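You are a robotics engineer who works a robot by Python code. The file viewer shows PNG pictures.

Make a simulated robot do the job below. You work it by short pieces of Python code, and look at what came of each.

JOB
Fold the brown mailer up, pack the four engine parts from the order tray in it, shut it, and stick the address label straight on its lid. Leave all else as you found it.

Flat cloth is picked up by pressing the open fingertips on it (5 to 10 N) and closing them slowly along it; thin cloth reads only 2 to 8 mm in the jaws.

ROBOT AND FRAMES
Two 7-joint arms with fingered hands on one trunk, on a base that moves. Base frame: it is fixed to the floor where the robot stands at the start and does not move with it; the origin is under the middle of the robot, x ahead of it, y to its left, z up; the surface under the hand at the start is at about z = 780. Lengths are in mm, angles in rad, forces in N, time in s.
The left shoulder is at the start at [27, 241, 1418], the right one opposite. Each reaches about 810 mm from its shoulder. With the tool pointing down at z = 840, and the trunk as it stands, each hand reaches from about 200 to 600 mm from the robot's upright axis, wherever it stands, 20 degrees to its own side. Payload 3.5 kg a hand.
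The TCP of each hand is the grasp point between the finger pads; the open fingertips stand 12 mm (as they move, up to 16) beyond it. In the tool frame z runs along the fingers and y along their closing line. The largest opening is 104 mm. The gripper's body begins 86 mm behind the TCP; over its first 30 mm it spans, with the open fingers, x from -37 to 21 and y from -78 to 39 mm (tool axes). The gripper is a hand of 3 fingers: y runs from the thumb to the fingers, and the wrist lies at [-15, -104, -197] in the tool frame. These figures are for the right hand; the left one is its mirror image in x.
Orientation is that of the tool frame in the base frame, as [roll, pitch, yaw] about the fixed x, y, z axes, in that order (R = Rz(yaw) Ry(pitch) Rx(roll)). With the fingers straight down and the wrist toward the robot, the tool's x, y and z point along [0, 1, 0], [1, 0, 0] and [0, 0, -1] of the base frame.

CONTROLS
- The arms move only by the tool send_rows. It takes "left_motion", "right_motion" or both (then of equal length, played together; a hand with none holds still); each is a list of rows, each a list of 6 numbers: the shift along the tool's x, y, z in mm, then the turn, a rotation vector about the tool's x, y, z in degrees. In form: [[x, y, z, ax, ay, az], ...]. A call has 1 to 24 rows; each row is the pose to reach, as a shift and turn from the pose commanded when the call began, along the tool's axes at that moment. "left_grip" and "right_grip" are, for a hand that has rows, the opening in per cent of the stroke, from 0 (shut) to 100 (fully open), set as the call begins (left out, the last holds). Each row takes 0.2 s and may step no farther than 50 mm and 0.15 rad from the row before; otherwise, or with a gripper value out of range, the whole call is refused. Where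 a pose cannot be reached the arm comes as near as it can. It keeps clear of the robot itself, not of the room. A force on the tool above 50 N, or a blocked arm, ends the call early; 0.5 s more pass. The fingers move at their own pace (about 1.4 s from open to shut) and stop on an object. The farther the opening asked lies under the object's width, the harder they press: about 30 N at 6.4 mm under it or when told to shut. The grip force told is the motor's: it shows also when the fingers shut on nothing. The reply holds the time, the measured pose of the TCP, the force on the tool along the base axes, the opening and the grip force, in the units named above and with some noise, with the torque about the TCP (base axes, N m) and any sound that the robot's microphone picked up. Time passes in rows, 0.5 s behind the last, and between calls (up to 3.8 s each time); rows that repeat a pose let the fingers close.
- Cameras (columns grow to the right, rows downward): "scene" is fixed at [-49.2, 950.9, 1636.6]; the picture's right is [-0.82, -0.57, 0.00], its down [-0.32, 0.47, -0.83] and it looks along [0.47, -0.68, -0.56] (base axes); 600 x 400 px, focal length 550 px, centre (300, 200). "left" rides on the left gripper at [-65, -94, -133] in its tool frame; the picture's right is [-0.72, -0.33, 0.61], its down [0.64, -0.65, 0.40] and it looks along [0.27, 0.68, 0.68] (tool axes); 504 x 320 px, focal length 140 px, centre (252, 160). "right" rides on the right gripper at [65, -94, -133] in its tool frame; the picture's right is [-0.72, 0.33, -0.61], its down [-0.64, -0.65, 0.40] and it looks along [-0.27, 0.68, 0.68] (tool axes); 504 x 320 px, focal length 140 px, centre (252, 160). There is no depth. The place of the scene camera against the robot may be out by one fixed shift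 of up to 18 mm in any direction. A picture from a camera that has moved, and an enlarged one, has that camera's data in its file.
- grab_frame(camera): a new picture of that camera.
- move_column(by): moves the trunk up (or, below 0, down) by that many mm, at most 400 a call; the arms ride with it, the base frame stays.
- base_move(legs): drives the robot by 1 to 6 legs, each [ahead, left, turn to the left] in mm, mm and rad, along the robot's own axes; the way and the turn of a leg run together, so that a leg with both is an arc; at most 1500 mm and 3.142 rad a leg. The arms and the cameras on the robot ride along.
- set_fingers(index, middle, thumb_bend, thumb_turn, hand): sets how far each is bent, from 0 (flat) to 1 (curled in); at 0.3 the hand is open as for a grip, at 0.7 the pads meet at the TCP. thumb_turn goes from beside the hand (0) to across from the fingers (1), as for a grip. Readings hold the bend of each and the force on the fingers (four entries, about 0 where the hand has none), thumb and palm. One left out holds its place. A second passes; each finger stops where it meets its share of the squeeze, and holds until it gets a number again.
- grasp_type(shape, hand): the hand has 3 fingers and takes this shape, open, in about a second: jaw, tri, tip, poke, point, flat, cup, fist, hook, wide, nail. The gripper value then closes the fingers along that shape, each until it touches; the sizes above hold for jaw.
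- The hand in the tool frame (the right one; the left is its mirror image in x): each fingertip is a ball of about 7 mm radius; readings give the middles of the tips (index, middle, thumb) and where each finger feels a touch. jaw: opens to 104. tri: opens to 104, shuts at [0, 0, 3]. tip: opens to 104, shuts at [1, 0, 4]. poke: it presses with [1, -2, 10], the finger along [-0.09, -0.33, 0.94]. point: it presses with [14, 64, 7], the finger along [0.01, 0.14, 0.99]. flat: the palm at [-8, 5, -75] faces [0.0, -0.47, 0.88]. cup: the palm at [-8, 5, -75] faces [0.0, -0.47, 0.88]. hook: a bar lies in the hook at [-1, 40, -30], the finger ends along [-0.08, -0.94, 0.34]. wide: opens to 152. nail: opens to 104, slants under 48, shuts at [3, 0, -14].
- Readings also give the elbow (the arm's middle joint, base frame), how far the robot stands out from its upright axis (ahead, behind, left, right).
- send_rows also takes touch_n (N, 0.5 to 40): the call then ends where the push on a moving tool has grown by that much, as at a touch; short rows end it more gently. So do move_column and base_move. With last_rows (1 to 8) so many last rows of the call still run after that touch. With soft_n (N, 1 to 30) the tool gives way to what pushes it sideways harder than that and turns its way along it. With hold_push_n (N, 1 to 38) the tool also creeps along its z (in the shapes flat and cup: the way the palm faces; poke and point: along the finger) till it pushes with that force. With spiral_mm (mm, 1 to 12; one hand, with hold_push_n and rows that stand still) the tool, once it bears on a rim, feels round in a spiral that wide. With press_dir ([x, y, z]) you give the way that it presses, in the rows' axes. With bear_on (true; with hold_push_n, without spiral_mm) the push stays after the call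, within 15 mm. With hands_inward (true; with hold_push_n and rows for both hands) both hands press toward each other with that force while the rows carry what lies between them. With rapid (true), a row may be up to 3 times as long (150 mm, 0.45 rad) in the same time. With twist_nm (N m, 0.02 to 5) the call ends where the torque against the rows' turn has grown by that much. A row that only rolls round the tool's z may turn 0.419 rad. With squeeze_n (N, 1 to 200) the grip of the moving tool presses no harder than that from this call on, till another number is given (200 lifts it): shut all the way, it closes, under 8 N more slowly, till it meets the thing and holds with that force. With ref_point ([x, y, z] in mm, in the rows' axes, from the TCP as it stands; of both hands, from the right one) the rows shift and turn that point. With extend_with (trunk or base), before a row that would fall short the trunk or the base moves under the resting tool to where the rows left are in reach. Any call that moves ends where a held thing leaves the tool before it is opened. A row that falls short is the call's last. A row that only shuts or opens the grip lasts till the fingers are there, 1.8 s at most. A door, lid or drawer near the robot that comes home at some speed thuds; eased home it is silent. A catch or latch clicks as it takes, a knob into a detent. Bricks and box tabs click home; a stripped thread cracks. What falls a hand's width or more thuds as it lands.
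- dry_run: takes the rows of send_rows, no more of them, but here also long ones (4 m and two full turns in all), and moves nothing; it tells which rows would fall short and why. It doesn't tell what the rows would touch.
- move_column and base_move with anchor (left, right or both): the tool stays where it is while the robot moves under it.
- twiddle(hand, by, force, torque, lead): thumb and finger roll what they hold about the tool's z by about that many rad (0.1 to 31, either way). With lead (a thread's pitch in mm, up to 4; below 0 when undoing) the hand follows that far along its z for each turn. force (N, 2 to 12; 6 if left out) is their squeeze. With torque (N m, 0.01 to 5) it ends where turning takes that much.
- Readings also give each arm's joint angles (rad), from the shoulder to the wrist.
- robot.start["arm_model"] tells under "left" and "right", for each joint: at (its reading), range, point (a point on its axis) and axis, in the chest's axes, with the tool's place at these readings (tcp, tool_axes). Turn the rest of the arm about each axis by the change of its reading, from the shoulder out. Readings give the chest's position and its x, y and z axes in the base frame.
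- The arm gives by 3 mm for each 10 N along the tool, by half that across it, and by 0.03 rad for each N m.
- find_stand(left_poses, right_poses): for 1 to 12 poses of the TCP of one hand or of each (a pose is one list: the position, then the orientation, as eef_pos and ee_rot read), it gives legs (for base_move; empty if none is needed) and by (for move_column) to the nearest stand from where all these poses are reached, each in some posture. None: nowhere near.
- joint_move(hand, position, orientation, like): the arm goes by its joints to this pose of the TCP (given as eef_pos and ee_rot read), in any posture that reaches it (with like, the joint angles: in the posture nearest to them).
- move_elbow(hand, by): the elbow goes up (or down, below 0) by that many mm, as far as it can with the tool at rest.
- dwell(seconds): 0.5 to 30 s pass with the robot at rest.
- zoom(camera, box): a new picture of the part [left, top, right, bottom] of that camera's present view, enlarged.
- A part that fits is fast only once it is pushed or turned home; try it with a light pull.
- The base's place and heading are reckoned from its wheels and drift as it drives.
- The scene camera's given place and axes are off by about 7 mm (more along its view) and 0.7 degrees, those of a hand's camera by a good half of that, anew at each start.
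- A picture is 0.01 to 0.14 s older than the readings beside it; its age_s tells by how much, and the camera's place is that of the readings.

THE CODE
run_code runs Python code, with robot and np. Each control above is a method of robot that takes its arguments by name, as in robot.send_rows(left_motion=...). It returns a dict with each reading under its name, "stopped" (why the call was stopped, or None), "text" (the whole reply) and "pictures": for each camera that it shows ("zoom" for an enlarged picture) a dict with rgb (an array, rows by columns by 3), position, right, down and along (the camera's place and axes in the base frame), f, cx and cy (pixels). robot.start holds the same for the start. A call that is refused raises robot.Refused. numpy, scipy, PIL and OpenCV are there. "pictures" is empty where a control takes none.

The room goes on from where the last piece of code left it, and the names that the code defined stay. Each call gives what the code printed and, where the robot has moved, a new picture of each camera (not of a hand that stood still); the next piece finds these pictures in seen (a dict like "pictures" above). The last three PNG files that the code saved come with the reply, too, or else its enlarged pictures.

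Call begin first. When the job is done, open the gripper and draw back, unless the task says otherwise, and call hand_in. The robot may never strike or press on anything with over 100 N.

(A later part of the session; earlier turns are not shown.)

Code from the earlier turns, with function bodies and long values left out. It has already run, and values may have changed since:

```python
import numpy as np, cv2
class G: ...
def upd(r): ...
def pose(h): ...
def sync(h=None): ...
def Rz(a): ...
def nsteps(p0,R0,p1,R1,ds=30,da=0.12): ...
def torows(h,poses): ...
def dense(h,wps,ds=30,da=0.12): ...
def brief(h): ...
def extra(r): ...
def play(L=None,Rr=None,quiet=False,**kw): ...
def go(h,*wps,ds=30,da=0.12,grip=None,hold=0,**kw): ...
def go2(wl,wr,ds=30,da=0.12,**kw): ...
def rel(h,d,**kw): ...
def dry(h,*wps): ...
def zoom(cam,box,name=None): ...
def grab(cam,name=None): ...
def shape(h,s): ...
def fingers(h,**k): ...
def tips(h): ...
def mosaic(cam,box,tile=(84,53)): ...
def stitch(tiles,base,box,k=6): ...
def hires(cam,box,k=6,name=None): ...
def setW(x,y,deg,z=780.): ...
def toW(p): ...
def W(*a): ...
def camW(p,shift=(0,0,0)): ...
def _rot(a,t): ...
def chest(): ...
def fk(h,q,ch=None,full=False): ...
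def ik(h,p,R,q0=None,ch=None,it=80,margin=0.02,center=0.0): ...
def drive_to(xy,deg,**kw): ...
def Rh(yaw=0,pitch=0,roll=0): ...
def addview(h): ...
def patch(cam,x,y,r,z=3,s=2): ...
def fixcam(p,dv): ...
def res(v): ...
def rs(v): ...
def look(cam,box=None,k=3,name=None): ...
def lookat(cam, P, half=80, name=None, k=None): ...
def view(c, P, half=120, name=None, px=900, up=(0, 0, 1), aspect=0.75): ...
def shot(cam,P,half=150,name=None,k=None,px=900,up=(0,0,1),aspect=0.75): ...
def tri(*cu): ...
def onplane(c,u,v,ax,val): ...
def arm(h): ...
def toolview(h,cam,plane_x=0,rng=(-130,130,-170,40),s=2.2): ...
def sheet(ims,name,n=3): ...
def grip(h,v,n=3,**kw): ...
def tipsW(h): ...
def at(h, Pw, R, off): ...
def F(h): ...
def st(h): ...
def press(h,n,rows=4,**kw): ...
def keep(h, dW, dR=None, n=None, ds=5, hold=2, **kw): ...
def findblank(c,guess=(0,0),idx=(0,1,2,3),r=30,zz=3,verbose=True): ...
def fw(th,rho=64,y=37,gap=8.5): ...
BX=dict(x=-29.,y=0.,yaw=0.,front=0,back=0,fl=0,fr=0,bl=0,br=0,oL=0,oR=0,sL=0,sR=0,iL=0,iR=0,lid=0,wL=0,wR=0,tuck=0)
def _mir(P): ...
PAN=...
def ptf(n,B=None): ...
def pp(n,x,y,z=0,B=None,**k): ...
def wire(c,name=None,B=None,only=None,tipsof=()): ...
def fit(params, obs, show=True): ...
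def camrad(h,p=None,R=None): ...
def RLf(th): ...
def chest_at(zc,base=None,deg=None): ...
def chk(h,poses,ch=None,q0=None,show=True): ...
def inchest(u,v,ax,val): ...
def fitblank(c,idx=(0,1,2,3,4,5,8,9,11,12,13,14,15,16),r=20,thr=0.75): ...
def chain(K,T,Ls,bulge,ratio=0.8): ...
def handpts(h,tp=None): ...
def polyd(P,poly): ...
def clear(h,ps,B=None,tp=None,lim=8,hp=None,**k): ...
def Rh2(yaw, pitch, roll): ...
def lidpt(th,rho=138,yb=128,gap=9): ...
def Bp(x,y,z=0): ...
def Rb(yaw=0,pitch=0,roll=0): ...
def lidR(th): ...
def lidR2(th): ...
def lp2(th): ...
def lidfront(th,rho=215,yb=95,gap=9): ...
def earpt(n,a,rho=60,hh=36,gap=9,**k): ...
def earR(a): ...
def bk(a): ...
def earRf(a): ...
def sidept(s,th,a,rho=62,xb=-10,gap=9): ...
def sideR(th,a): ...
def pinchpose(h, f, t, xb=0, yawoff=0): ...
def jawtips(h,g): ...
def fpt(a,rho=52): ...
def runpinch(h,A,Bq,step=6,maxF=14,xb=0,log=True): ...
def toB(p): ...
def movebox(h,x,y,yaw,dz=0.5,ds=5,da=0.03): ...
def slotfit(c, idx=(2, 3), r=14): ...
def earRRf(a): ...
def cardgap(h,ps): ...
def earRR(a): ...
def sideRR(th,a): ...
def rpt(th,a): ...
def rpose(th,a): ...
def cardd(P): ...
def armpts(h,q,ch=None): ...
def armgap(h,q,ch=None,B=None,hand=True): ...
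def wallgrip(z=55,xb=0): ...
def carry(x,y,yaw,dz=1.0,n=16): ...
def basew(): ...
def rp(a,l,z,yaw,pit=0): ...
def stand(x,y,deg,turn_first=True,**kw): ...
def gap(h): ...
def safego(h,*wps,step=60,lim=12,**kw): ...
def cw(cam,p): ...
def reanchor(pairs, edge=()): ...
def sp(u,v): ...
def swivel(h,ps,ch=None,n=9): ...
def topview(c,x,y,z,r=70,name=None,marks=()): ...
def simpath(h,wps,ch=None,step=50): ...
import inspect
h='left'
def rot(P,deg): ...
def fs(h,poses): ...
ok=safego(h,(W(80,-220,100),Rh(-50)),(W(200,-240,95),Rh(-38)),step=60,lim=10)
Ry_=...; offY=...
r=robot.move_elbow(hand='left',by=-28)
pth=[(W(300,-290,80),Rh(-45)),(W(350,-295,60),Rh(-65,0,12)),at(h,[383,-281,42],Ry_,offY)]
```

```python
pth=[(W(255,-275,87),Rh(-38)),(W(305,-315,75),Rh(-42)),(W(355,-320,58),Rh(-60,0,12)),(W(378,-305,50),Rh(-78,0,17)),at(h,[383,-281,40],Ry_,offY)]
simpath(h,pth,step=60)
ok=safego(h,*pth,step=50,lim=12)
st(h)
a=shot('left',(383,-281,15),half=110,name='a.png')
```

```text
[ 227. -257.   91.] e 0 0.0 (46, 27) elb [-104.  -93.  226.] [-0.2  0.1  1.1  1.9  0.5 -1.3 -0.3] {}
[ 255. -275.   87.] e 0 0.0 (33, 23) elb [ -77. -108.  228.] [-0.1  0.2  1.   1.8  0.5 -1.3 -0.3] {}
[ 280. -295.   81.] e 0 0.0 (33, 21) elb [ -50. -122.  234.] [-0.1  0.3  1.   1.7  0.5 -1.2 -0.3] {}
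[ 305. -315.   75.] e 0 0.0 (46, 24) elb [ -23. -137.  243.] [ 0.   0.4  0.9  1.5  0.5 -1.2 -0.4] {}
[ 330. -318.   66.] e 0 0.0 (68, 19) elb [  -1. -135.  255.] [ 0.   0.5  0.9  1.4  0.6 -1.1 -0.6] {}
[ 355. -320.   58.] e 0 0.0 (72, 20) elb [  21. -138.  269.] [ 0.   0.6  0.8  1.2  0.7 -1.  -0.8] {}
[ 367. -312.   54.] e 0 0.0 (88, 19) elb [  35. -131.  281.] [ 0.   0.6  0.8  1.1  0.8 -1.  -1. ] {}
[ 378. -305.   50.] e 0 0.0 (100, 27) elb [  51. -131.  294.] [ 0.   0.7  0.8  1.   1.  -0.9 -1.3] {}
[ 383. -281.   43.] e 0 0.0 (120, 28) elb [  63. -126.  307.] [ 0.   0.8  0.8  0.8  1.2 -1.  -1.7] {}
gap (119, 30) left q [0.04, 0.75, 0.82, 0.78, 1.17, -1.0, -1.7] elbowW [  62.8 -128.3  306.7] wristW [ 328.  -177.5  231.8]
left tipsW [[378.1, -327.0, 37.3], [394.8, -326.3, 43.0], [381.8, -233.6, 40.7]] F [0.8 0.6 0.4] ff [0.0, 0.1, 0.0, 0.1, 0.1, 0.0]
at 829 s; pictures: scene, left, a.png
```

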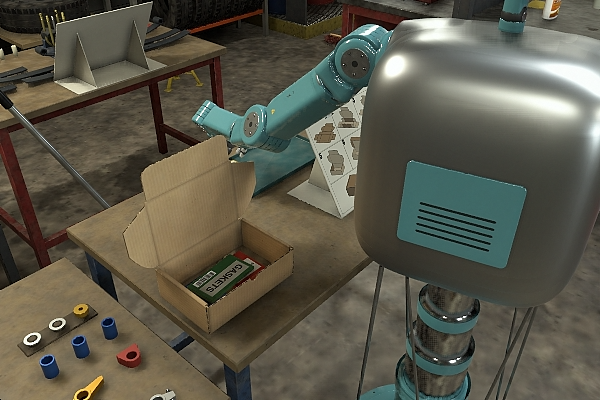

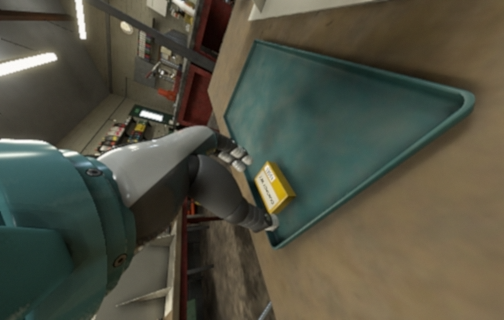

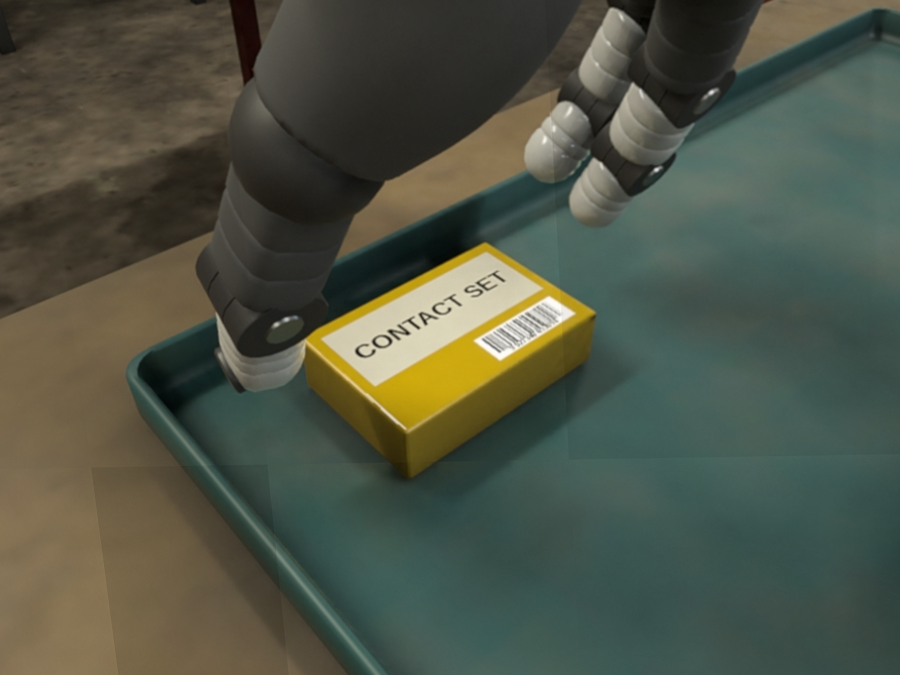

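```python
A=onplane(a,408,430,2,18.5);B=onplane(a,597,315,2,18.5);C=onplane(a,486,242,2,18.5)
print(A,B,C,(A+C)/2)
yc=(A+C)/2
grip(h,68,n=2,quiet=True)
go(h,at(h,[yc[0]-3,yc[1]-1.5,34],Ry_,offY),ds=5,quiet=True); st(h)
r=go(h,at(h,[yc[0]-3,yc[1]-1.5,8],Ry_,offY),ds=1.5,touch_n=2.5,quiet=True); print(r['stopped']); st(h); print(gap(h)); arm(h)
a=shot('left',(383,-281,15),half=110,name='a.png')
```

```text
[ 363.5 -252.4   18.5] [ 362.6 -311.1   18.5] [ 403.5 -311.9   18.5] [ 383.5 -282.1   18.5]
left tipsW [[378.7, -326.5, 31.7], [395.2, -326.9, 38.3], [383.1, -241.4, 34.1]] F [-0.2 -0.1  1. ] ff [0.1, 0.0, 0.0, 0.1, 0.0, 0.1]
stopped in row 16 (left hand): the force on the tool changed by as much as was asked; the commanded pose now lies on the row's line, as far along as the tool got
left tipsW [[375.9, -324.8, 12.1], [392.4, -325.2, 18.7], [380.3, -239.7, 14.5]] F [0.7 0.6 0.8] ff [0.7, 0.1, 0.1, 0.0, 0.0, 0.0]
(108, 32)
left q [0.12, 0.75, 0.8, 0.63, 1.19, -0.95, -1.81] elbowW [  67.4 -143.9  308.9] wristW [ 325.5 -180.5  206.8]
at 834 s; pictures: scene, left, a.png
```

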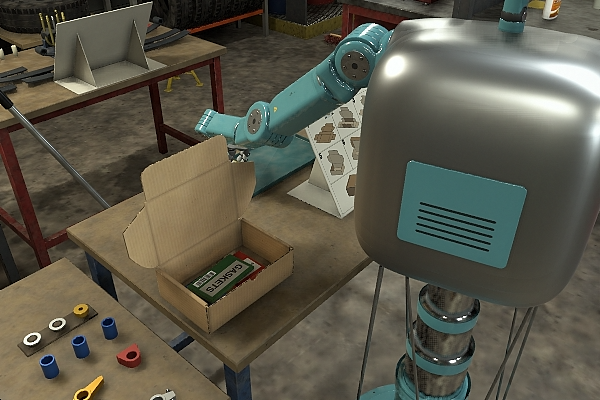

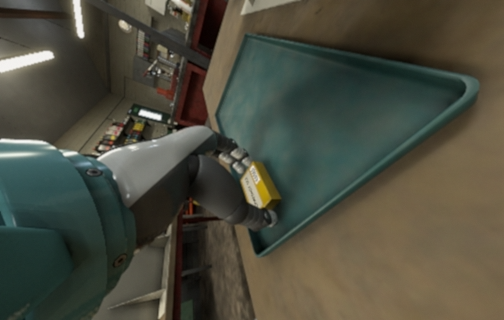

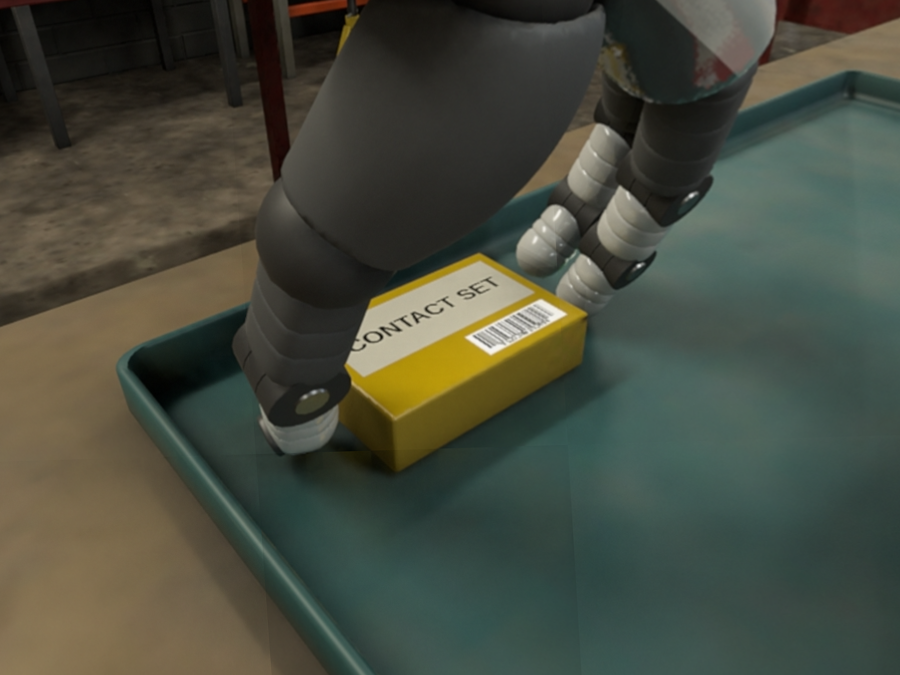

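```python
Ry2=Rh(-89,0,15)
r=go(h,at(h,[yc[0]-3,yc[1]-0.5,13.2],Ry2,offY),ds=2,da=0.02,quiet=True); print(r['stopped']); st(h); arm(h)
r=grip(h,0,n=6,squeeze_n=8); st(h)
keep(h,[-3,0,24],ds=4); st(h); print(gap(h))
t=tipsW(h); print(np.linalg.norm((t[0]+t[1])/2-t[2]))
a=shot('left',(383,-281,35),half=110,name='a.png')
```

```text
None
left tipsW [[376.5, -324.7, 12.5], [393.6, -325.0, 17.6], [381.0, -239.6, 14.2]] F [-0.2 -0.2  1.8] ff [2.3, 0.0, 0.0, 0.1, 0.1, 0.0]
left q [0.32, 0.88, 0.74, 0.28, 1.19, -0.98, -1.94] elbowW [  98.8 -171.   346.9] wristW [ 342.9 -180.   210.1]
  > left joints allow a turn about the tool's z of: [0.0, -1.92]
left: p=[ 918.5 -103.9  797.7] F=[ 0.1 -0.8  2.6] T=[-0.08, 0.04, 0.03] w=55.1 gf=8.4 ff=[7.3, 2.9, 0.0, 0.1, 7.6, 0.1] W=[ 380.5 -283.    17.7]
left tipsW [[375.9, -317.3, 12.8], [392.4, -316.7, 16.3], [380.3, -245.8, 14.7]] F [ 0.2 -0.8  2.6] ff [7.3, 2.9, 0.0, 0.1, 7.6, 0.1]
left tipsW [[375.3, -314.7, 35.0], [391.5, -316.2, 38.5], [379.5, -245.3, 37.1]] F [ 0.3  0.2 -0.2] ff [5.4, 2.6, 0.0, 0.0, 7.9, 0.0]
(113, 40)
70.2471707615332
at 840 s; pictures: scene, left, a.png
```

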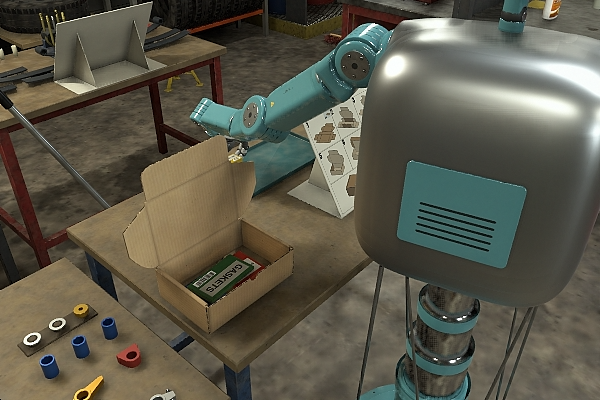

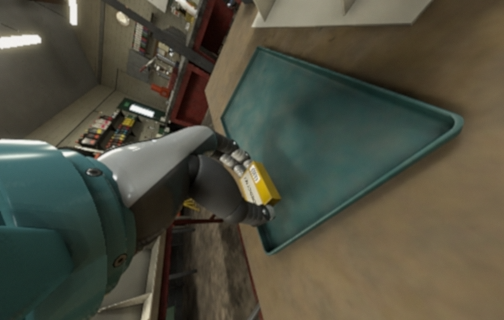

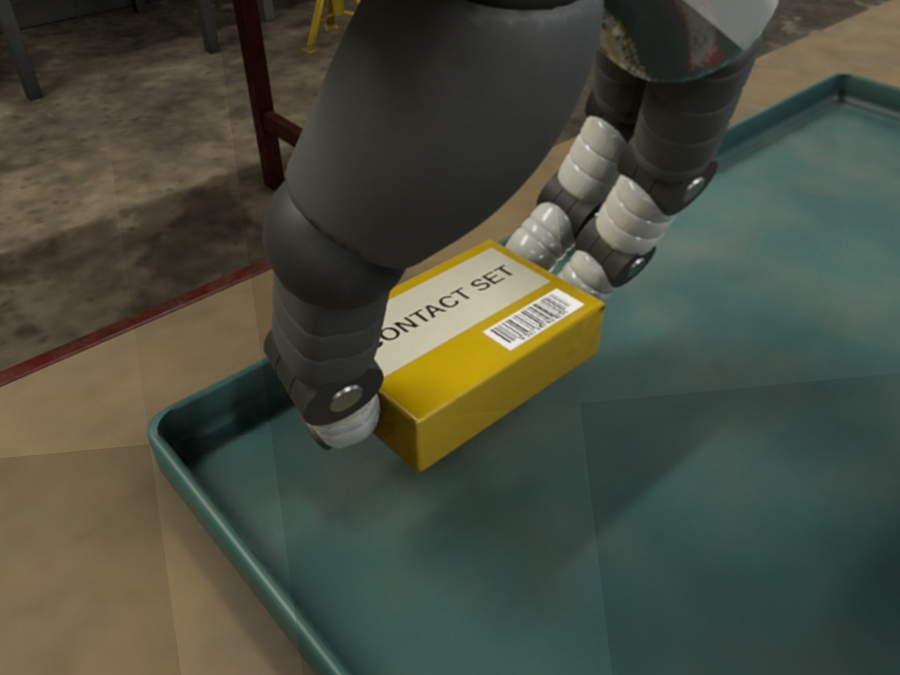

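```python
pth=[(W(375,-305,55),Rh(-78,0,15)),(W(355,-322,60),Rh(-60,0,12)),(W(305,-318,75),Rh(-42,0,5)),(W(255,-277,87),Rh(-38)),(W(200,-240,95),Rh(-38)),(W(80,-220,100),Rh(-50)),(W(-10,-180,114),Rh(-75)),(W(-5,-60,114),Rh(-85,0,5)),(W(28,62,110),Rh(-88,0,15))]
ok=safego(h,*pth,step=50,lim=12)
st(h)
a=shot('left',(28,62,50),half=170,name='a.png')
```

```text
gap (314, 84) left q [-1.15, -0.21, 1.25, 1.73, 1.88, -1.23, -2.07] elbowW [-262.7   88.7  401.1] wristW [-11.4 165.4 304.5]
left tipsW [[24.2, 28.0, 104.7], [39.0, 26.8, 109.3], [27.6, 97.8, 106.6]] F [ 0.5  0.4 -0.4] ff [5.3, 2.8, 0.1, 0.1, 8.1, 0.0]
at 858 s; pictures: scene, left, a.png
```

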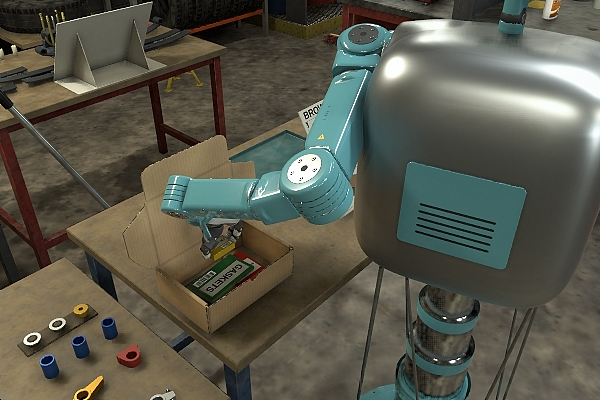

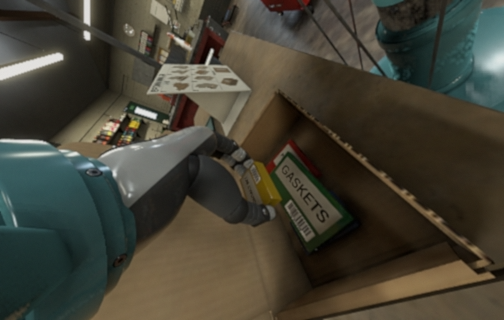

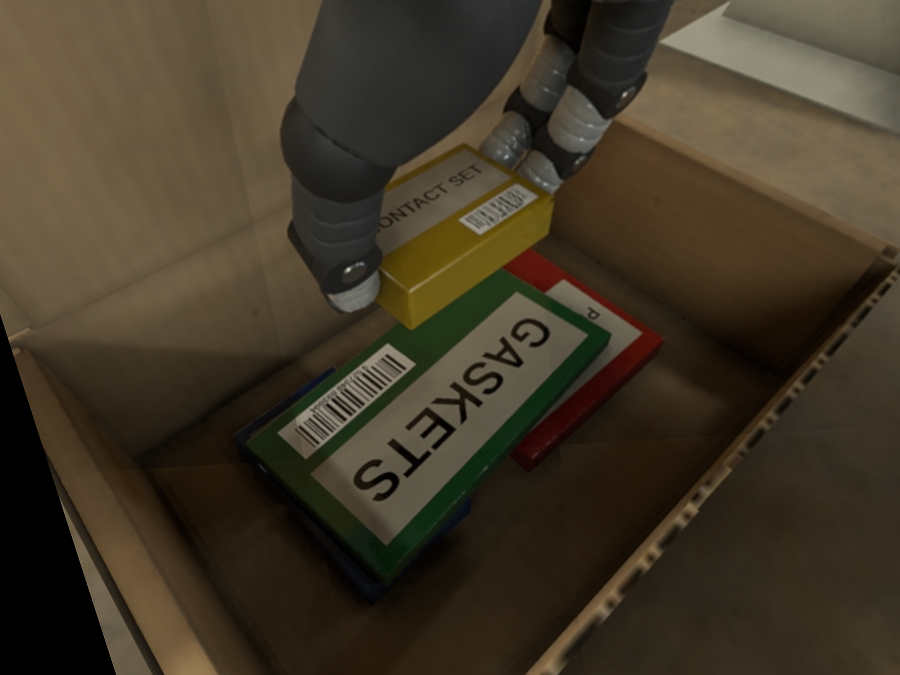

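```python
print([onplane(a,u,v,2,25.5) for u,v in [(243,442),(385,585),(609,335),(503,268)]])
Rp=Rh(-88,0,15)
ok=safego(h,(W(27,66,60),Rp),step=30,lim=10)
if ok:
    r=go(h,(W(27,66,30),Rp),ds=2,touch_n=2,quiet=True); print(r['stopped']); st(h)
    keep(h,[0,0,0.7],hold=1)
    grip(h,72,n=4,quiet=True); st(h)
    ok=safego(h,(W(22,66,70),Rp),(W(5,62,115),Rp),step=30,lim=10)
    a=shot('left',(20,58,30),half=190,name='a.png')
```

```text
[array([ 57.9, 140.4,  25.5]), array([-18.9, 133.1,  25.5]), array([-2.6, -3.3, 25.5]), array([57.4,  0.8, 25.5])]
gap (318, 83) left q [-1.15, -0.13, 1.08, 1.56, 1.96, -1.09, -2.23] elbowW [-241.7   93.3  398.5] wristW [-14.7 169.8 253.6]
stopped in row 12 (left hand): the force on the tool changed by as much as was asked; the commanded pose now lies on the row's line, as far along as the tool got
left tipsW [[23.3, 33.6, 34.9], [39.7, 32.6, 39.8], [26.3, 102.9, 36.8]] F [ 0.1 -0.2 -0.4] ff [5.4, 2.5, 0.1, 0.0, 7.7, 0.0]
left tipsW [[25.8, 21.9, 34.7], [42.4, 22.4, 40.1], [27.9, 110.6, 37.8]] F [ 0.2 -0.1  0.2] ff [0.1, 0.1, 0.0, 0.0, 0.0, 0.1]
gap (314, 107) left q [-1.17, -0.28, 1.25, 1.78, 1.88, -1.24, -2.09] elbowW [-282.8   81.8  407.4] wristW [-34.2 165.6 309.7]
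at 867 s; pictures: scene, left, a.png
```

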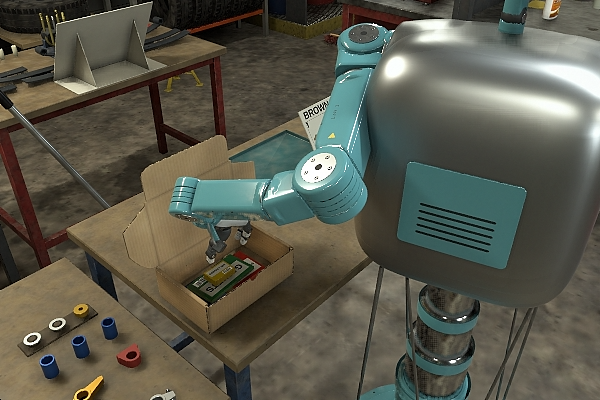

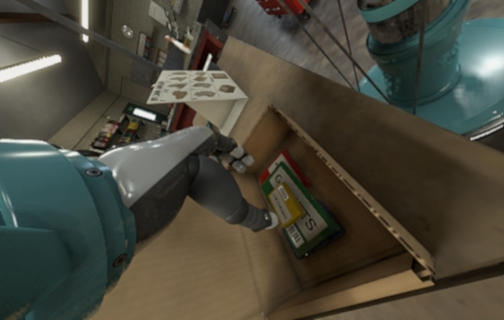

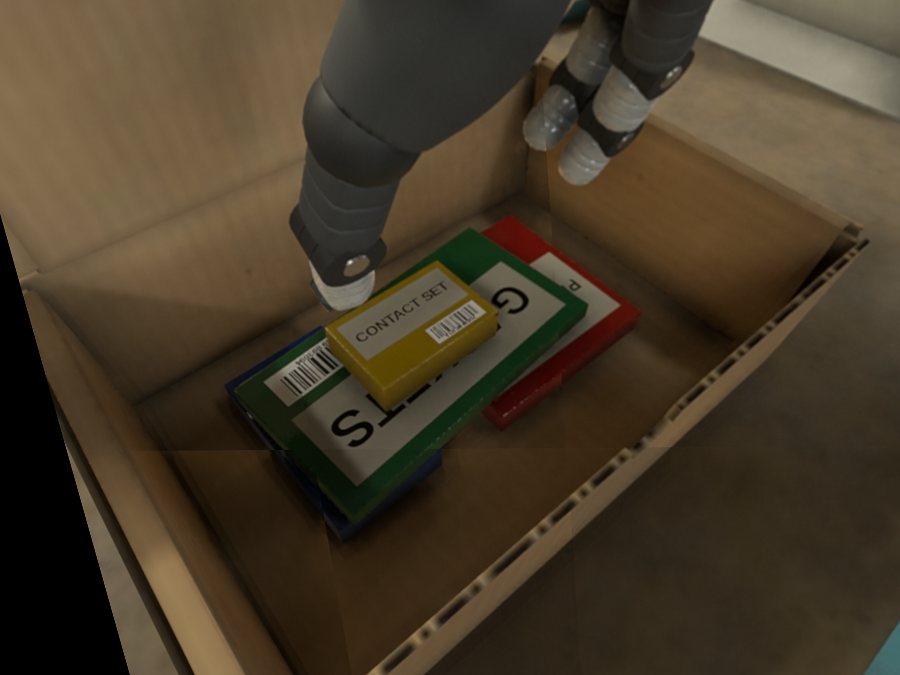

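```python
for k in ('back','lid','wL','wR','tuck','front'): print(k,PAN[k])
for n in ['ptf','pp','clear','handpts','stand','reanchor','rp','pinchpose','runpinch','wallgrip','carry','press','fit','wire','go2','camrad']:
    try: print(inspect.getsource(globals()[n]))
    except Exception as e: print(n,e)
a=shot('right',(60,-500,130),half=230,name='a.png')
b=shot('scene',(100,55,170),half=230,name='b.png')
```

```text
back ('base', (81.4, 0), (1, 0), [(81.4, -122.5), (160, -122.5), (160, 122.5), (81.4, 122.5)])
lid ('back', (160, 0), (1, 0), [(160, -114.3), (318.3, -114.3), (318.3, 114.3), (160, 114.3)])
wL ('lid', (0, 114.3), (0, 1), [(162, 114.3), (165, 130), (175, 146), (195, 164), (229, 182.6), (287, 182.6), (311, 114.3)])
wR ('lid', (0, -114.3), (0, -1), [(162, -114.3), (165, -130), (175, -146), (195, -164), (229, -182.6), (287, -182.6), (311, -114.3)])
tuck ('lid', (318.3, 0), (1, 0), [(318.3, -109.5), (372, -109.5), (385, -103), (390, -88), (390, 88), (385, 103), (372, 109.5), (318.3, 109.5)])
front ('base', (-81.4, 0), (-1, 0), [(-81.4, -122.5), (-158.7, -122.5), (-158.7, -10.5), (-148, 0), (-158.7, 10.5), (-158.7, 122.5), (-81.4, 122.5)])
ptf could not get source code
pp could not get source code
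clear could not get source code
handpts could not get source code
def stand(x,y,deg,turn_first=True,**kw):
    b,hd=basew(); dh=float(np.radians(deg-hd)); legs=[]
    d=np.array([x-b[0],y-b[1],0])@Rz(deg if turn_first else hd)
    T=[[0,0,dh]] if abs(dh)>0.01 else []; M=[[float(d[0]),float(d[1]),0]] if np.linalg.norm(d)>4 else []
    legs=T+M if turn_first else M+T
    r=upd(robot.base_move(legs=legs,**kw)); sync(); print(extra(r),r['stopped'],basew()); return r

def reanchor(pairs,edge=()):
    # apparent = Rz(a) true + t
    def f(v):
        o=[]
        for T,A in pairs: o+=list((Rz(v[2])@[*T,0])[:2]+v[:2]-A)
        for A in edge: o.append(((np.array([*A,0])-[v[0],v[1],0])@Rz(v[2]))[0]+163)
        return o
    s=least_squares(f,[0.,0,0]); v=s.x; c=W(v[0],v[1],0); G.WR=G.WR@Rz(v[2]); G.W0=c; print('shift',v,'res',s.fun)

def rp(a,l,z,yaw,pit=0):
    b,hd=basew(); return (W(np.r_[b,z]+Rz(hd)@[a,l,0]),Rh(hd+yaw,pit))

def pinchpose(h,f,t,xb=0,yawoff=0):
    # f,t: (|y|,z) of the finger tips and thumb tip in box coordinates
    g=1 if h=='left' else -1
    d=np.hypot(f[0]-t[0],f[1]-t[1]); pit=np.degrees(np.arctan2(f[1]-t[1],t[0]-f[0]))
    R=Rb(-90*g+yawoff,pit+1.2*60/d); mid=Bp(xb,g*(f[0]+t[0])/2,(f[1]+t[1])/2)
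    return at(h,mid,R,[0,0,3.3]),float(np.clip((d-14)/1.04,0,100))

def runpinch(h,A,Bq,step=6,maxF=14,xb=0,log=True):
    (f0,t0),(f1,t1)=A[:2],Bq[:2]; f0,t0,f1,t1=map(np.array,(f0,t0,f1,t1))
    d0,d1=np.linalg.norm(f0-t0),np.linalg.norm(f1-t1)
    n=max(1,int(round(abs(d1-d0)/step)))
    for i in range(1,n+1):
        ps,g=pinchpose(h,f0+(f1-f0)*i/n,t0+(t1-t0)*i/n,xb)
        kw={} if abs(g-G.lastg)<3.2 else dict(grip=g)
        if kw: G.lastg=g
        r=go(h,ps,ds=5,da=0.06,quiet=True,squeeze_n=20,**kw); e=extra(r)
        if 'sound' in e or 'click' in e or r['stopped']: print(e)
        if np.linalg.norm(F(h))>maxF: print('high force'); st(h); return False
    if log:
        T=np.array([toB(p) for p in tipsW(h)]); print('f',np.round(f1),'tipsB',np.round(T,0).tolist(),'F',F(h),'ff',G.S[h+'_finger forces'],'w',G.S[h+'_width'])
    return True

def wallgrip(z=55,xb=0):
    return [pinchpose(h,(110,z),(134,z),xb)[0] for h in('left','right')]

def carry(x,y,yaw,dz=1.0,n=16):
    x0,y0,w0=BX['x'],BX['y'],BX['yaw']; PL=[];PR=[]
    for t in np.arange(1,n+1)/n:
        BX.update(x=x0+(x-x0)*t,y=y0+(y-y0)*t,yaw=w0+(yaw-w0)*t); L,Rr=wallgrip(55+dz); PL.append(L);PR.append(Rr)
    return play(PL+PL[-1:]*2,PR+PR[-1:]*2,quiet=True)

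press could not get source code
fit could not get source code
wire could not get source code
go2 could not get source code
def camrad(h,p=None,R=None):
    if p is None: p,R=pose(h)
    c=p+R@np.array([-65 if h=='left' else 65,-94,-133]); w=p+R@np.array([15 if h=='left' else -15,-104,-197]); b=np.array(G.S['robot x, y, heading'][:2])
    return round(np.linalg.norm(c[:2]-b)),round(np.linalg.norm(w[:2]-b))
at 867 s; pictures: a.png, b.png
```

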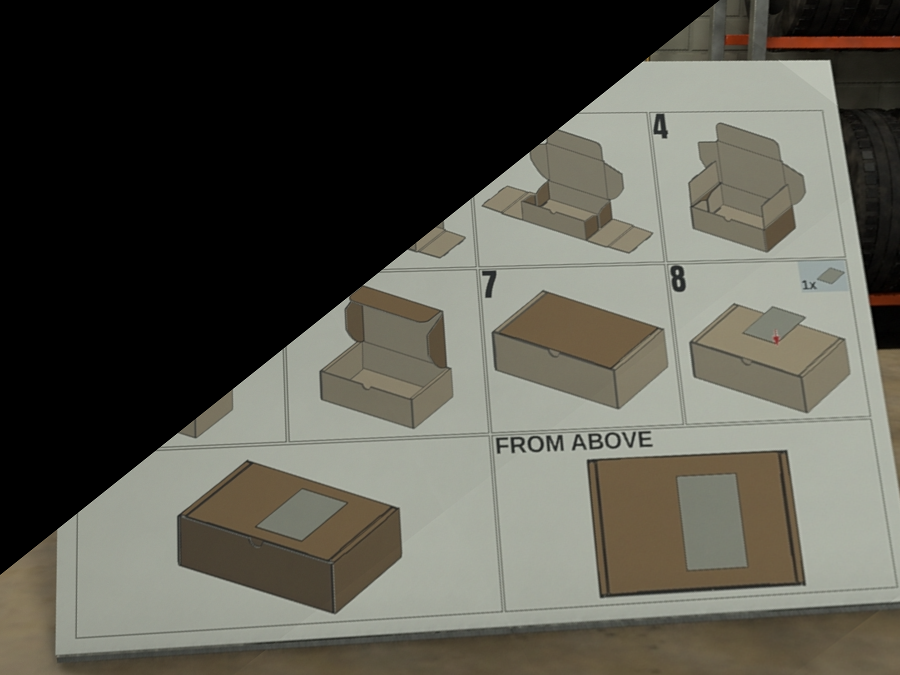

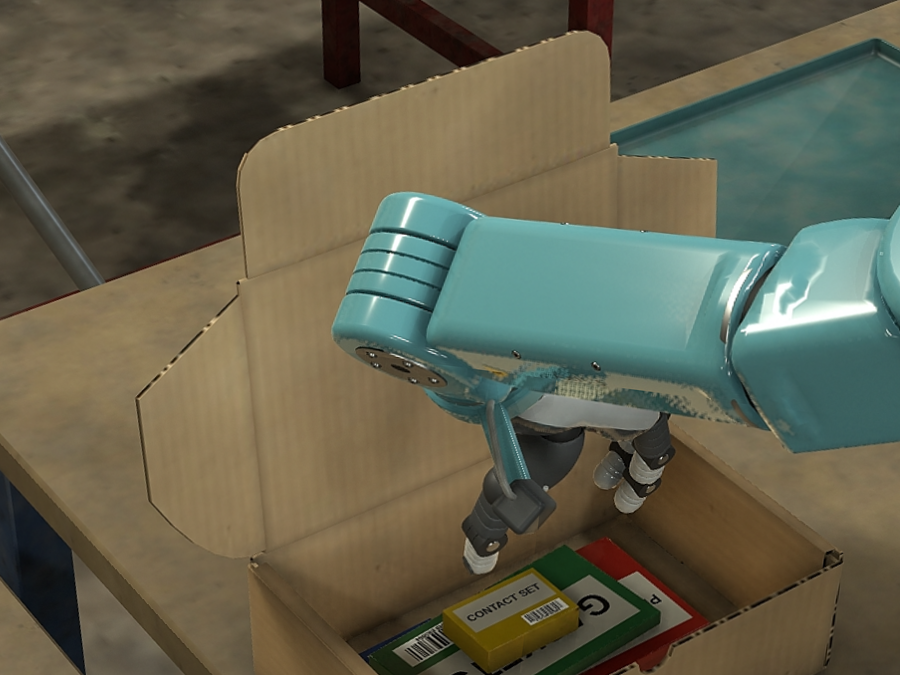

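```python
print(toW(np.array([0,0,780.])))
ok=safego(h,(W(-20,0,150),Rh(-85)),(W(-60,-130,170),Rh(-80)),step=60,lim=10)
r=robot.move_column(by=100); upd(r); sync(); print(r['stopped'],G.S['chest position']); arm('left'); arm('right')
stand(-520,-130,basew()[1])
print(toW(pose('left')[0]),toW(pose('right')[0]))
dry('left',rp(330,220,270,-10,0))
```

```text
[-543.8 -277.     0. ]
  !short left 38.4 0.025
halt None (218, 110) left hand out of reach, approached as far as the arm can: row 1 (row 1: the arm would meet the robot's body; short by 16.0 mm and 0.017 rad) | left joints allow a turn about the tool's z of: [2.094, 0.0]
left q [-1.17, -0.36, 1.23, 2.25, 1.69, -1.31, -1.44] elbowW [-305.7   69.5  406.4] wristW [-31.4  56.3 352.1]
None [155.2, 58.5, 1394.1]
left q [-1.16, -0.37, 1.24, 2.28, 1.63, -1.33, -1.4] elbowW [-309.    76.8  494.8] wristW [-33.2  55.9 451.8]
right q [0.23, 1.15, -0.72, 2.35, 0.84, -0.9, 0.15] elbowW [-867.1 -404.3  480.3] wristW [-609.8 -511.5  454.8]
 None (array([-521.1, -130.8]), np.float64(-74.7058114450891))
[-160.3   15.8  257.8] [-631.5 -476.6  260.3]
left hand would fall short: row 1 (row 1: joint 1, 4 at its end (1 is at the shoulder); short by 328.0 mm and 0.017 rad; another posture of the arm reaches the last pose; with extend_with the robot looks for a place from which the rows are in reach)
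left fingertips at the last pose, as now bent (base frame): [[302.0, -192.0, 1045.0], [319.0, -192.0, 1045.0], [310.0, -103.0, 1046.0]]
at 873 s; pictures: scene, right, left
```

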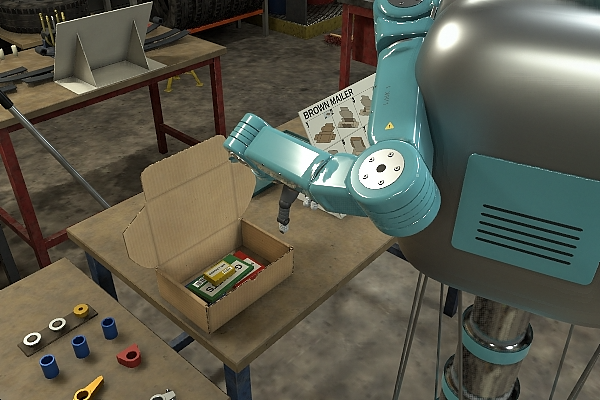

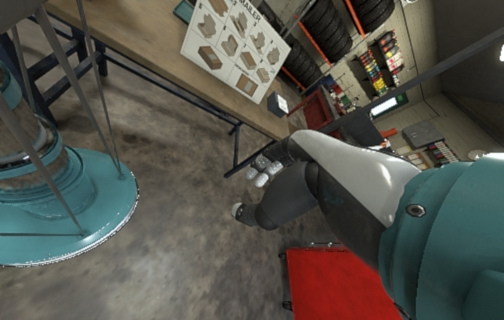

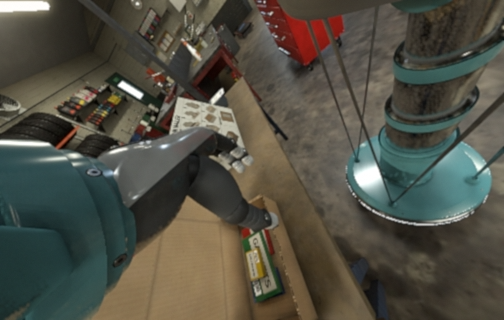

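```python
stand(-521,-131,0,anchor='left')
arm('left'); arm('right'); print(toW(pose('left')[0]),toW(pose('right')[0]))
dry('left',rp(340,200,240,-25,10)); dry('right',rp(340,-200,240,25,10))
```

```text
None (array([-519.2, -135.1]), np.float64(-1.7109883454222228))
left q [0.28, 0.4, -0.3, 1.95, 1.04, -1.64, -0.84] elbowW [-385.8  220.6  349.5] wristW [-149.8  111.1  452.8]
right q [0.23, 1.15, -0.72, 2.35, 0.84, -0.9, 0.15] elbowW [-460.4 -636.5  481.9] wristW [-281.8 -422.5  456. ]
[-155.5    4.1  257. ] [-221.3 -336.8  258.5]
every row is in reach
left fingertips at the last pose, as now bent (base frame): [[438.0, 261.0, 1023.0], [447.0, 276.0, 1023.0], [367.0, 314.0, 1009.0]]
every row is in reach
right fingertips at the last pose, as now bent (base frame): [[371.0, -92.0, 1021.0], [376.0, -108.0, 1021.0], [325.0, -112.0, 1013.0]]
at 884 s; pictures: scene, right, left
```

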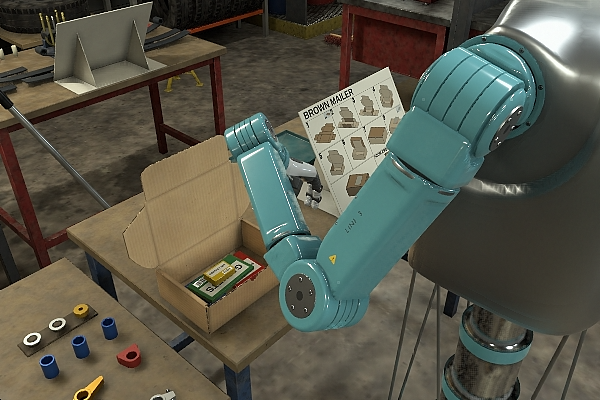

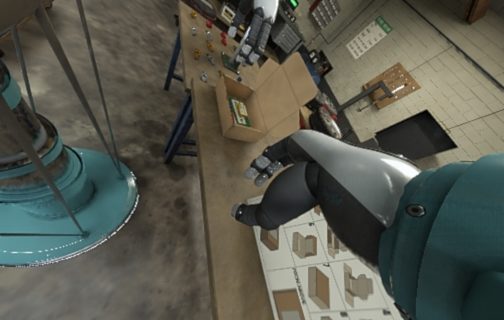

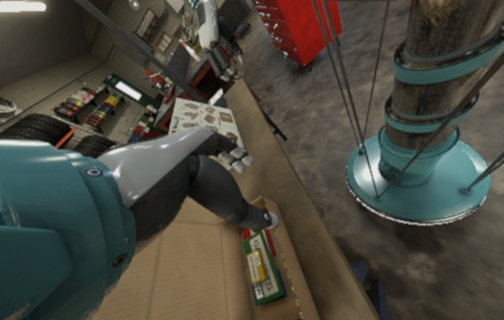

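```python
go2([rp(340,200,240,-25,10)],[rp(340,-200,240,25,10)],quiet=True)
def Rax(z,y):
    z=np.array(z,float); z/=np.linalg.norm(z); y=np.array(y,float); y-=z*(y@z); y/=np.linalg.norm(y)
    return G.WR@Rz(BX['yaw'])@np.c_[np.cross(y,z),y,z]
print(np.round(Rax([0,0,-1],[1,0,0])-Rb(0),3))
print(pp('tuck',373,0,0), pp('tuck',373,0,0,tuck=105,lid=-6), pp('lid',160,0), pp('wL',220,156), pp('wL',220,156,10), pp('wL',220,156,wL=120))
def hs(h,yaw=0,tilt=0):
    g=1 if h=='left' else -1
    a,t=np.radians(yaw),np.radians(tilt)
    return Rax([np.sin(a)*np.cos(t),-g*np.cos(a)*np.cos(t),-np.sin(t)],[np.cos(a),g*np.sin(a),0])
for base,zc in [((-420,55),1330),((-420,55),1390),((-450,55),1350),((-450,55),1400),((-400,55),1330)]:
    ch=chest_at(zc,base,0); print(base,zc)
    for h,ps in [('right',[(W(110,30,290),Rh(0,10)),(W(80,30,280),Rh(0,45)),(W(62,30,235),Rh(0,78))]),
                 ('right',[(W(60,-170,140),hs('right',0,10)),(W(20,-100,140),hs('right',0,10)),(W(20,-40,140),hs('right',0,10))]),
                 ('left',[(W(60,280,140),hs('left',0,10)),(W(20,210,140),hs('left',0,10)),(W(20,150,140),hs('left',0,10))]),
                 ('right',[(W(-70,10,100),Rh(0,0)),(W(-70,10,55),Rh(0,0))]),
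                 ('right',[(W(115,25,120),Rh(80,0)),(W(115,25,55),Rh(80,0))]),
                 ('left',[(W(90,55,250),Rh(0,-20)),(W(0,55,200),Rh(0,0)),(W(-40,55,130),Rh(0,25))])]:
        q=np.array(G.S[h+'_joint angles']); o=[]
        for p in ps:
            q,e,a_=ik(h,*p,q,ch,center=0.05); o.append((round(e),round(float(a_),2),q.round(1).tolist()))
        print('  ',h,[x[:2] for x in o],o[0][2],o[-1][2])
```

```text
[[0. 0. 0.]
 [0. 0. 0.]
 [0. 0. 0.]]
[116.7  55.  292.5] [ 74.9  55.  231.1] [101.9  55.   80. ] [ 98.3 210.3 140.4] [ 88.5 208.4 141.1] [ 70.  148.4 142.4]
(-420, 55) 1330
   right [(0, 0.0), (0, 0.0), (0, 0.0)] [0.8, 0.1, -0.8, 1.8, -0.0, -1.6, 0.8] [0.4, 0.2, -1.2, 1.4, -1.7, -1.3, 2.0]
   right [(0, 0.0), (0, 0.0), (0, 0.0)] [0.3, 0.5, -0.2, 0.9, 2.2, -1.0, -0.5] [0.1, 0.3, -0.2, 1.3, 1.9, -0.8, -0.3]
   left [(0, 0.0), (0, 0.0), (0, 0.0)] [0.3, 0.2, 0.3, 0.9, 1.7, -1.3, -0.4] [0.1, 0.1, 0.1, 1.3, 1.6, -1.0, -0.3]
   right [(0, 0.0), (0, 0.0)] [0.1, 0.2, -0.8, 2.0, -0.4, -1.4, 0.9] [0.1, 0.2, -0.9, 1.8, -0.4, -1.3, 0.9]
   right [(0, 0.0), (0, 0.0)] [1.0, 0.2, -1.1, 0.9, 1.4, -1.0, -1.0] [1.0, -0.1, -1.0, 0.3, 1.5, -0.9, -1.4]
   left [(0, 0.0), (0, 0.0), (0, 0.0)] [0.8, -0.3, -0.4, 1.3, -0.0, -1.8, 0.5] [0.1, 0.1, -1.0, 1.8, -0.9, -1.2, 1.2]
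(-420, 55) 1390
   right [(0, 0.0), (0, 0.0), (0, 0.0)] [0.6, 0.1, -0.8, 1.7, -0.1, -1.5, 0.8] [0.4, 0.1, -1.2, 1.0, -1.8, -1.4, 2.2]
   right [(11, 0.01), (13, 0.07), (17, 0.09)] [0.7, 0.3, -1.9, 0.1, 0.8, 1.3, 2.2] [0.6, 0.1, -1.6, 0.1, 0.5, 1.3, 2.0]
   left [(11, 0.01), (13, 0.07), (17, 0.09)] [0.6, 0.3, 0.3, 0.1, 1.7, -1.3, -0.9] [0.6, 0.1, 0.3, 0.1, 1.7, -1.3, -1.1]
   right [(0, 0.0), (0, 0.0)] [0.0, 0.2, -0.8, 1.7, -0.4, -1.2, 0.9] [0.1, 0.1, -0.9, 1.6, -0.4, -1.1, 1.0]
   right [(3, 0.01), (52, 0.01)] [1.0, -0.1, -1.1, 0.2, 1.6, -0.9, -1.5] [0.9, -0.0, -1.1, 0.4, 1.6, -0.8, -1.5]
   left [(0, 0.0), (0, 0.0), (0, 0.0)] [0.7, -0.3, -0.4, 1.1, -0.0, -1.6, 0.5] [0.0, 0.1, -1.0, 1.6, -1.0, -1.0, 1.3]
(-450, 55) 1350
   right [(0, 0.0), (0, 0.0), (0, 0.0)] [0.8, 0.1, -0.8, 1.6, -0.0, -1.5, 0.8] [0.4, 0.1, -1.2, 1.2, -1.8, -1.3, 2.1]
   right [(0, 0.0), (0, 0.0), (0, 0.0)] [0.6, 0.4, -0.2, 0.4, 2.2, -1.2, -0.7] [0.2, 0.2, -0.2, 1.1, 1.9, -0.9, -0.4]
   left [(0, 0.0), (0, 0.0), (0, 0.0)] [0.6, 0.3, 0.3, 0.4, 1.6, -1.3, -0.7] [0.2, 0.0, 0.1, 1.1, 1.6, -1.0, -0.4]
   right [(0, 0.0), (0, 0.0)] [0.1, 0.2, -0.8, 1.8, -0.3, -1.3, 0.9] [0.1, 0.2, -0.9, 1.7, -0.3, -1.2, 0.9]
   right [(8, 0.0), (47, 0.01)] [1.1, -0.1, -1.1, 0.3, 1.6, -1.0, -1.4] [1.0, -0.0, -1.1, 0.4, 1.6, -0.9, -1.4]
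   left [(0, 0.0), (0, 0.0), (0, 0.0)] [0.9, -0.3, -0.4, 1.1, 0.0, -1.7, 0.5] [0.1, 0.1, -1.0, 1.7, -0.9, -1.1, 1.2]
(-450, 55) 1400
   right [(0, 0.0), (0, 0.0), (0, 0.0)] [0.7, 0.1, -0.8, 1.5, -0.1, -1.4, 0.8] [0.4, -0.0, -1.2, 0.8, -1.8, -1.4, 2.4]
   right [(33, 0.02), (1, 0.01), (5, 0.03)] [0.7, 0.3, -2.1, 0.1, 0.9, 1.3, 2.2] [0.7, 0.1, -1.7, 0.1, 0.6, 1.2, 2.1]
   left [(35, 0.02), (1, 0.01), (5, 0.03)] [0.7, 0.3, 0.3, 0.1, 1.7, -1.3, -0.9] [0.6, 0.1, 0.4, 0.1, 1.6, -1.2, -1.0]
   right [(0, 0.0), (0, 0.0)] [0.1, 0.1, -0.8, 1.6, -0.3, -1.2, 0.9] [0.1, 0.1, -0.8, 1.4, -0.4, -1.0, 1.0]
   right [(38, 0.02), (79, 0.04)] [1.0, -0.1, -1.1, 0.2, 1.8, -0.9, -1.5] [0.9, -0.1, -1.2, 0.2, 1.8, -0.8, -1.7]
   left [(0, 0.0), (0, 0.0), (0, 0.0)] [0.9, -0.3, -0.4, 0.9, -0.0, -1.5, 0.5] [0.1, 0.1, -0.9, 1.5, -1.0, -1.0, 1.3]
(-400, 55) 1330
   right [(0, 0.0), (0, 0.0), (0, 0.0)] [0.7, 0.1, -0.8, 1.8, -0.0, -1.7, 0.8] [0.3, 0.2, -1.3, 1.5, -1.8, -1.3, 2.0]
   right [(0, 0.0), (0, 0.0), (0, 0.0)] [0.9, 0.8, -1.8, 1.0, 0.7, 0.9, 1.9] [0.7, 0.8, -1.6, 1.4, 0.8, 0.6, 1.5]
   left [(0, 0.0), (0, 0.0), (0, 0.0)] [0.2, 0.2, 0.3, 1.0, 1.7, -1.3, -0.4] [-0.0, 0.1, 0.1, 1.4, 1.6, -1.0, -0.3]
   right [(0, 0.0), (0, 0.0)] [0.0, 0.2, -0.9, 2.0, -0.4, -1.4, 0.9] [0.0, 0.2, -0.9, 1.9, -0.4, -1.3, 0.9]
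   right [(0, 0.0), (0, 0.0)] [1.0, 0.2, -1.1, 1.0, 1.4, -1.0, -0.9] [0.9, 0.1, -1.1, 0.7, 1.5, -0.9, -1.2]
   left [(0, 0.0), (0, 0.0), (0, 0.0)] [0.8, -0.3, -0.5, 1.4, -0.0, -1.9, 0.5] [0.0, 0.1, -1.0, 1.9, -0.9, -1.2, 1.2]
at 886 s; pictures: scene, right, left
```

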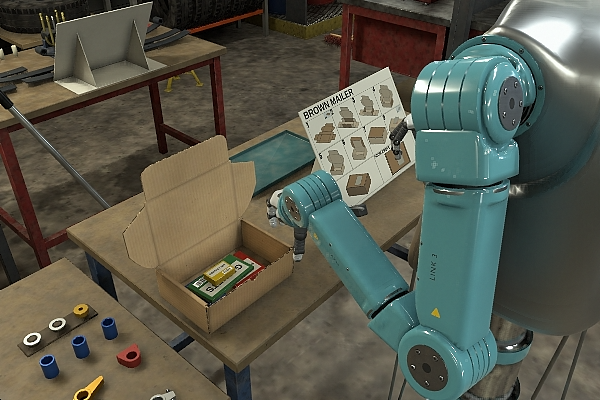

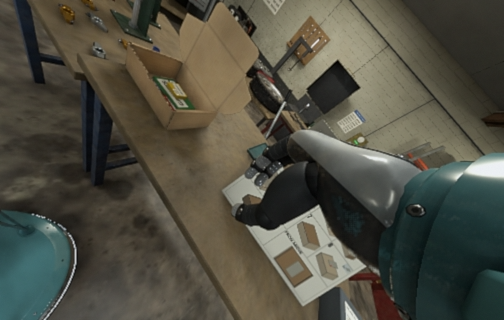

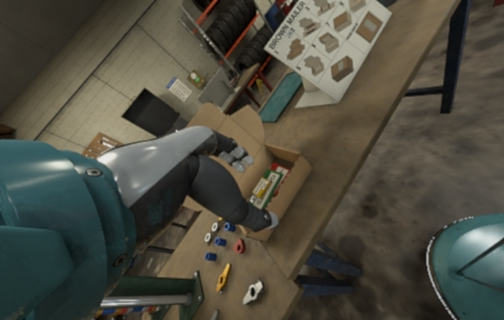

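```python
stand(-425,45,0)
r=robot.move_column(by=-55); upd(r); sync(); print(G.S['chest position'])
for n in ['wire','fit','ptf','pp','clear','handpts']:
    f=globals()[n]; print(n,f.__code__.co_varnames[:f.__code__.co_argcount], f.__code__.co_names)
a=shot('right',(40,55,150),half=230,name='a.png')
b=shot('left',(40,55,150),half=230,name='b.png')
```

```text
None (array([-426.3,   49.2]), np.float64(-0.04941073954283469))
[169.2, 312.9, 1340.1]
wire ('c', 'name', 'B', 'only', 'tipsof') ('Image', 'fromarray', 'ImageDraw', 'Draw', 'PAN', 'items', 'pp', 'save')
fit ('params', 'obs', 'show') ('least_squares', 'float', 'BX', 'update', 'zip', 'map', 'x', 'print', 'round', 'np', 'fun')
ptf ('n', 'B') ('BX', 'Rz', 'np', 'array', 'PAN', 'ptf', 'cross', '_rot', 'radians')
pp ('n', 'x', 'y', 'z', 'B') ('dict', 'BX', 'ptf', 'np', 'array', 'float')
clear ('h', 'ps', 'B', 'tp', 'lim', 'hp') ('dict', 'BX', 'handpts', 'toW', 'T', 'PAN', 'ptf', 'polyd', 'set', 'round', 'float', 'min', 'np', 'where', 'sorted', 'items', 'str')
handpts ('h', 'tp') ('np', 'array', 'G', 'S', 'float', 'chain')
at 890 s; pictures: scene, right, left, a.png, b.png
```

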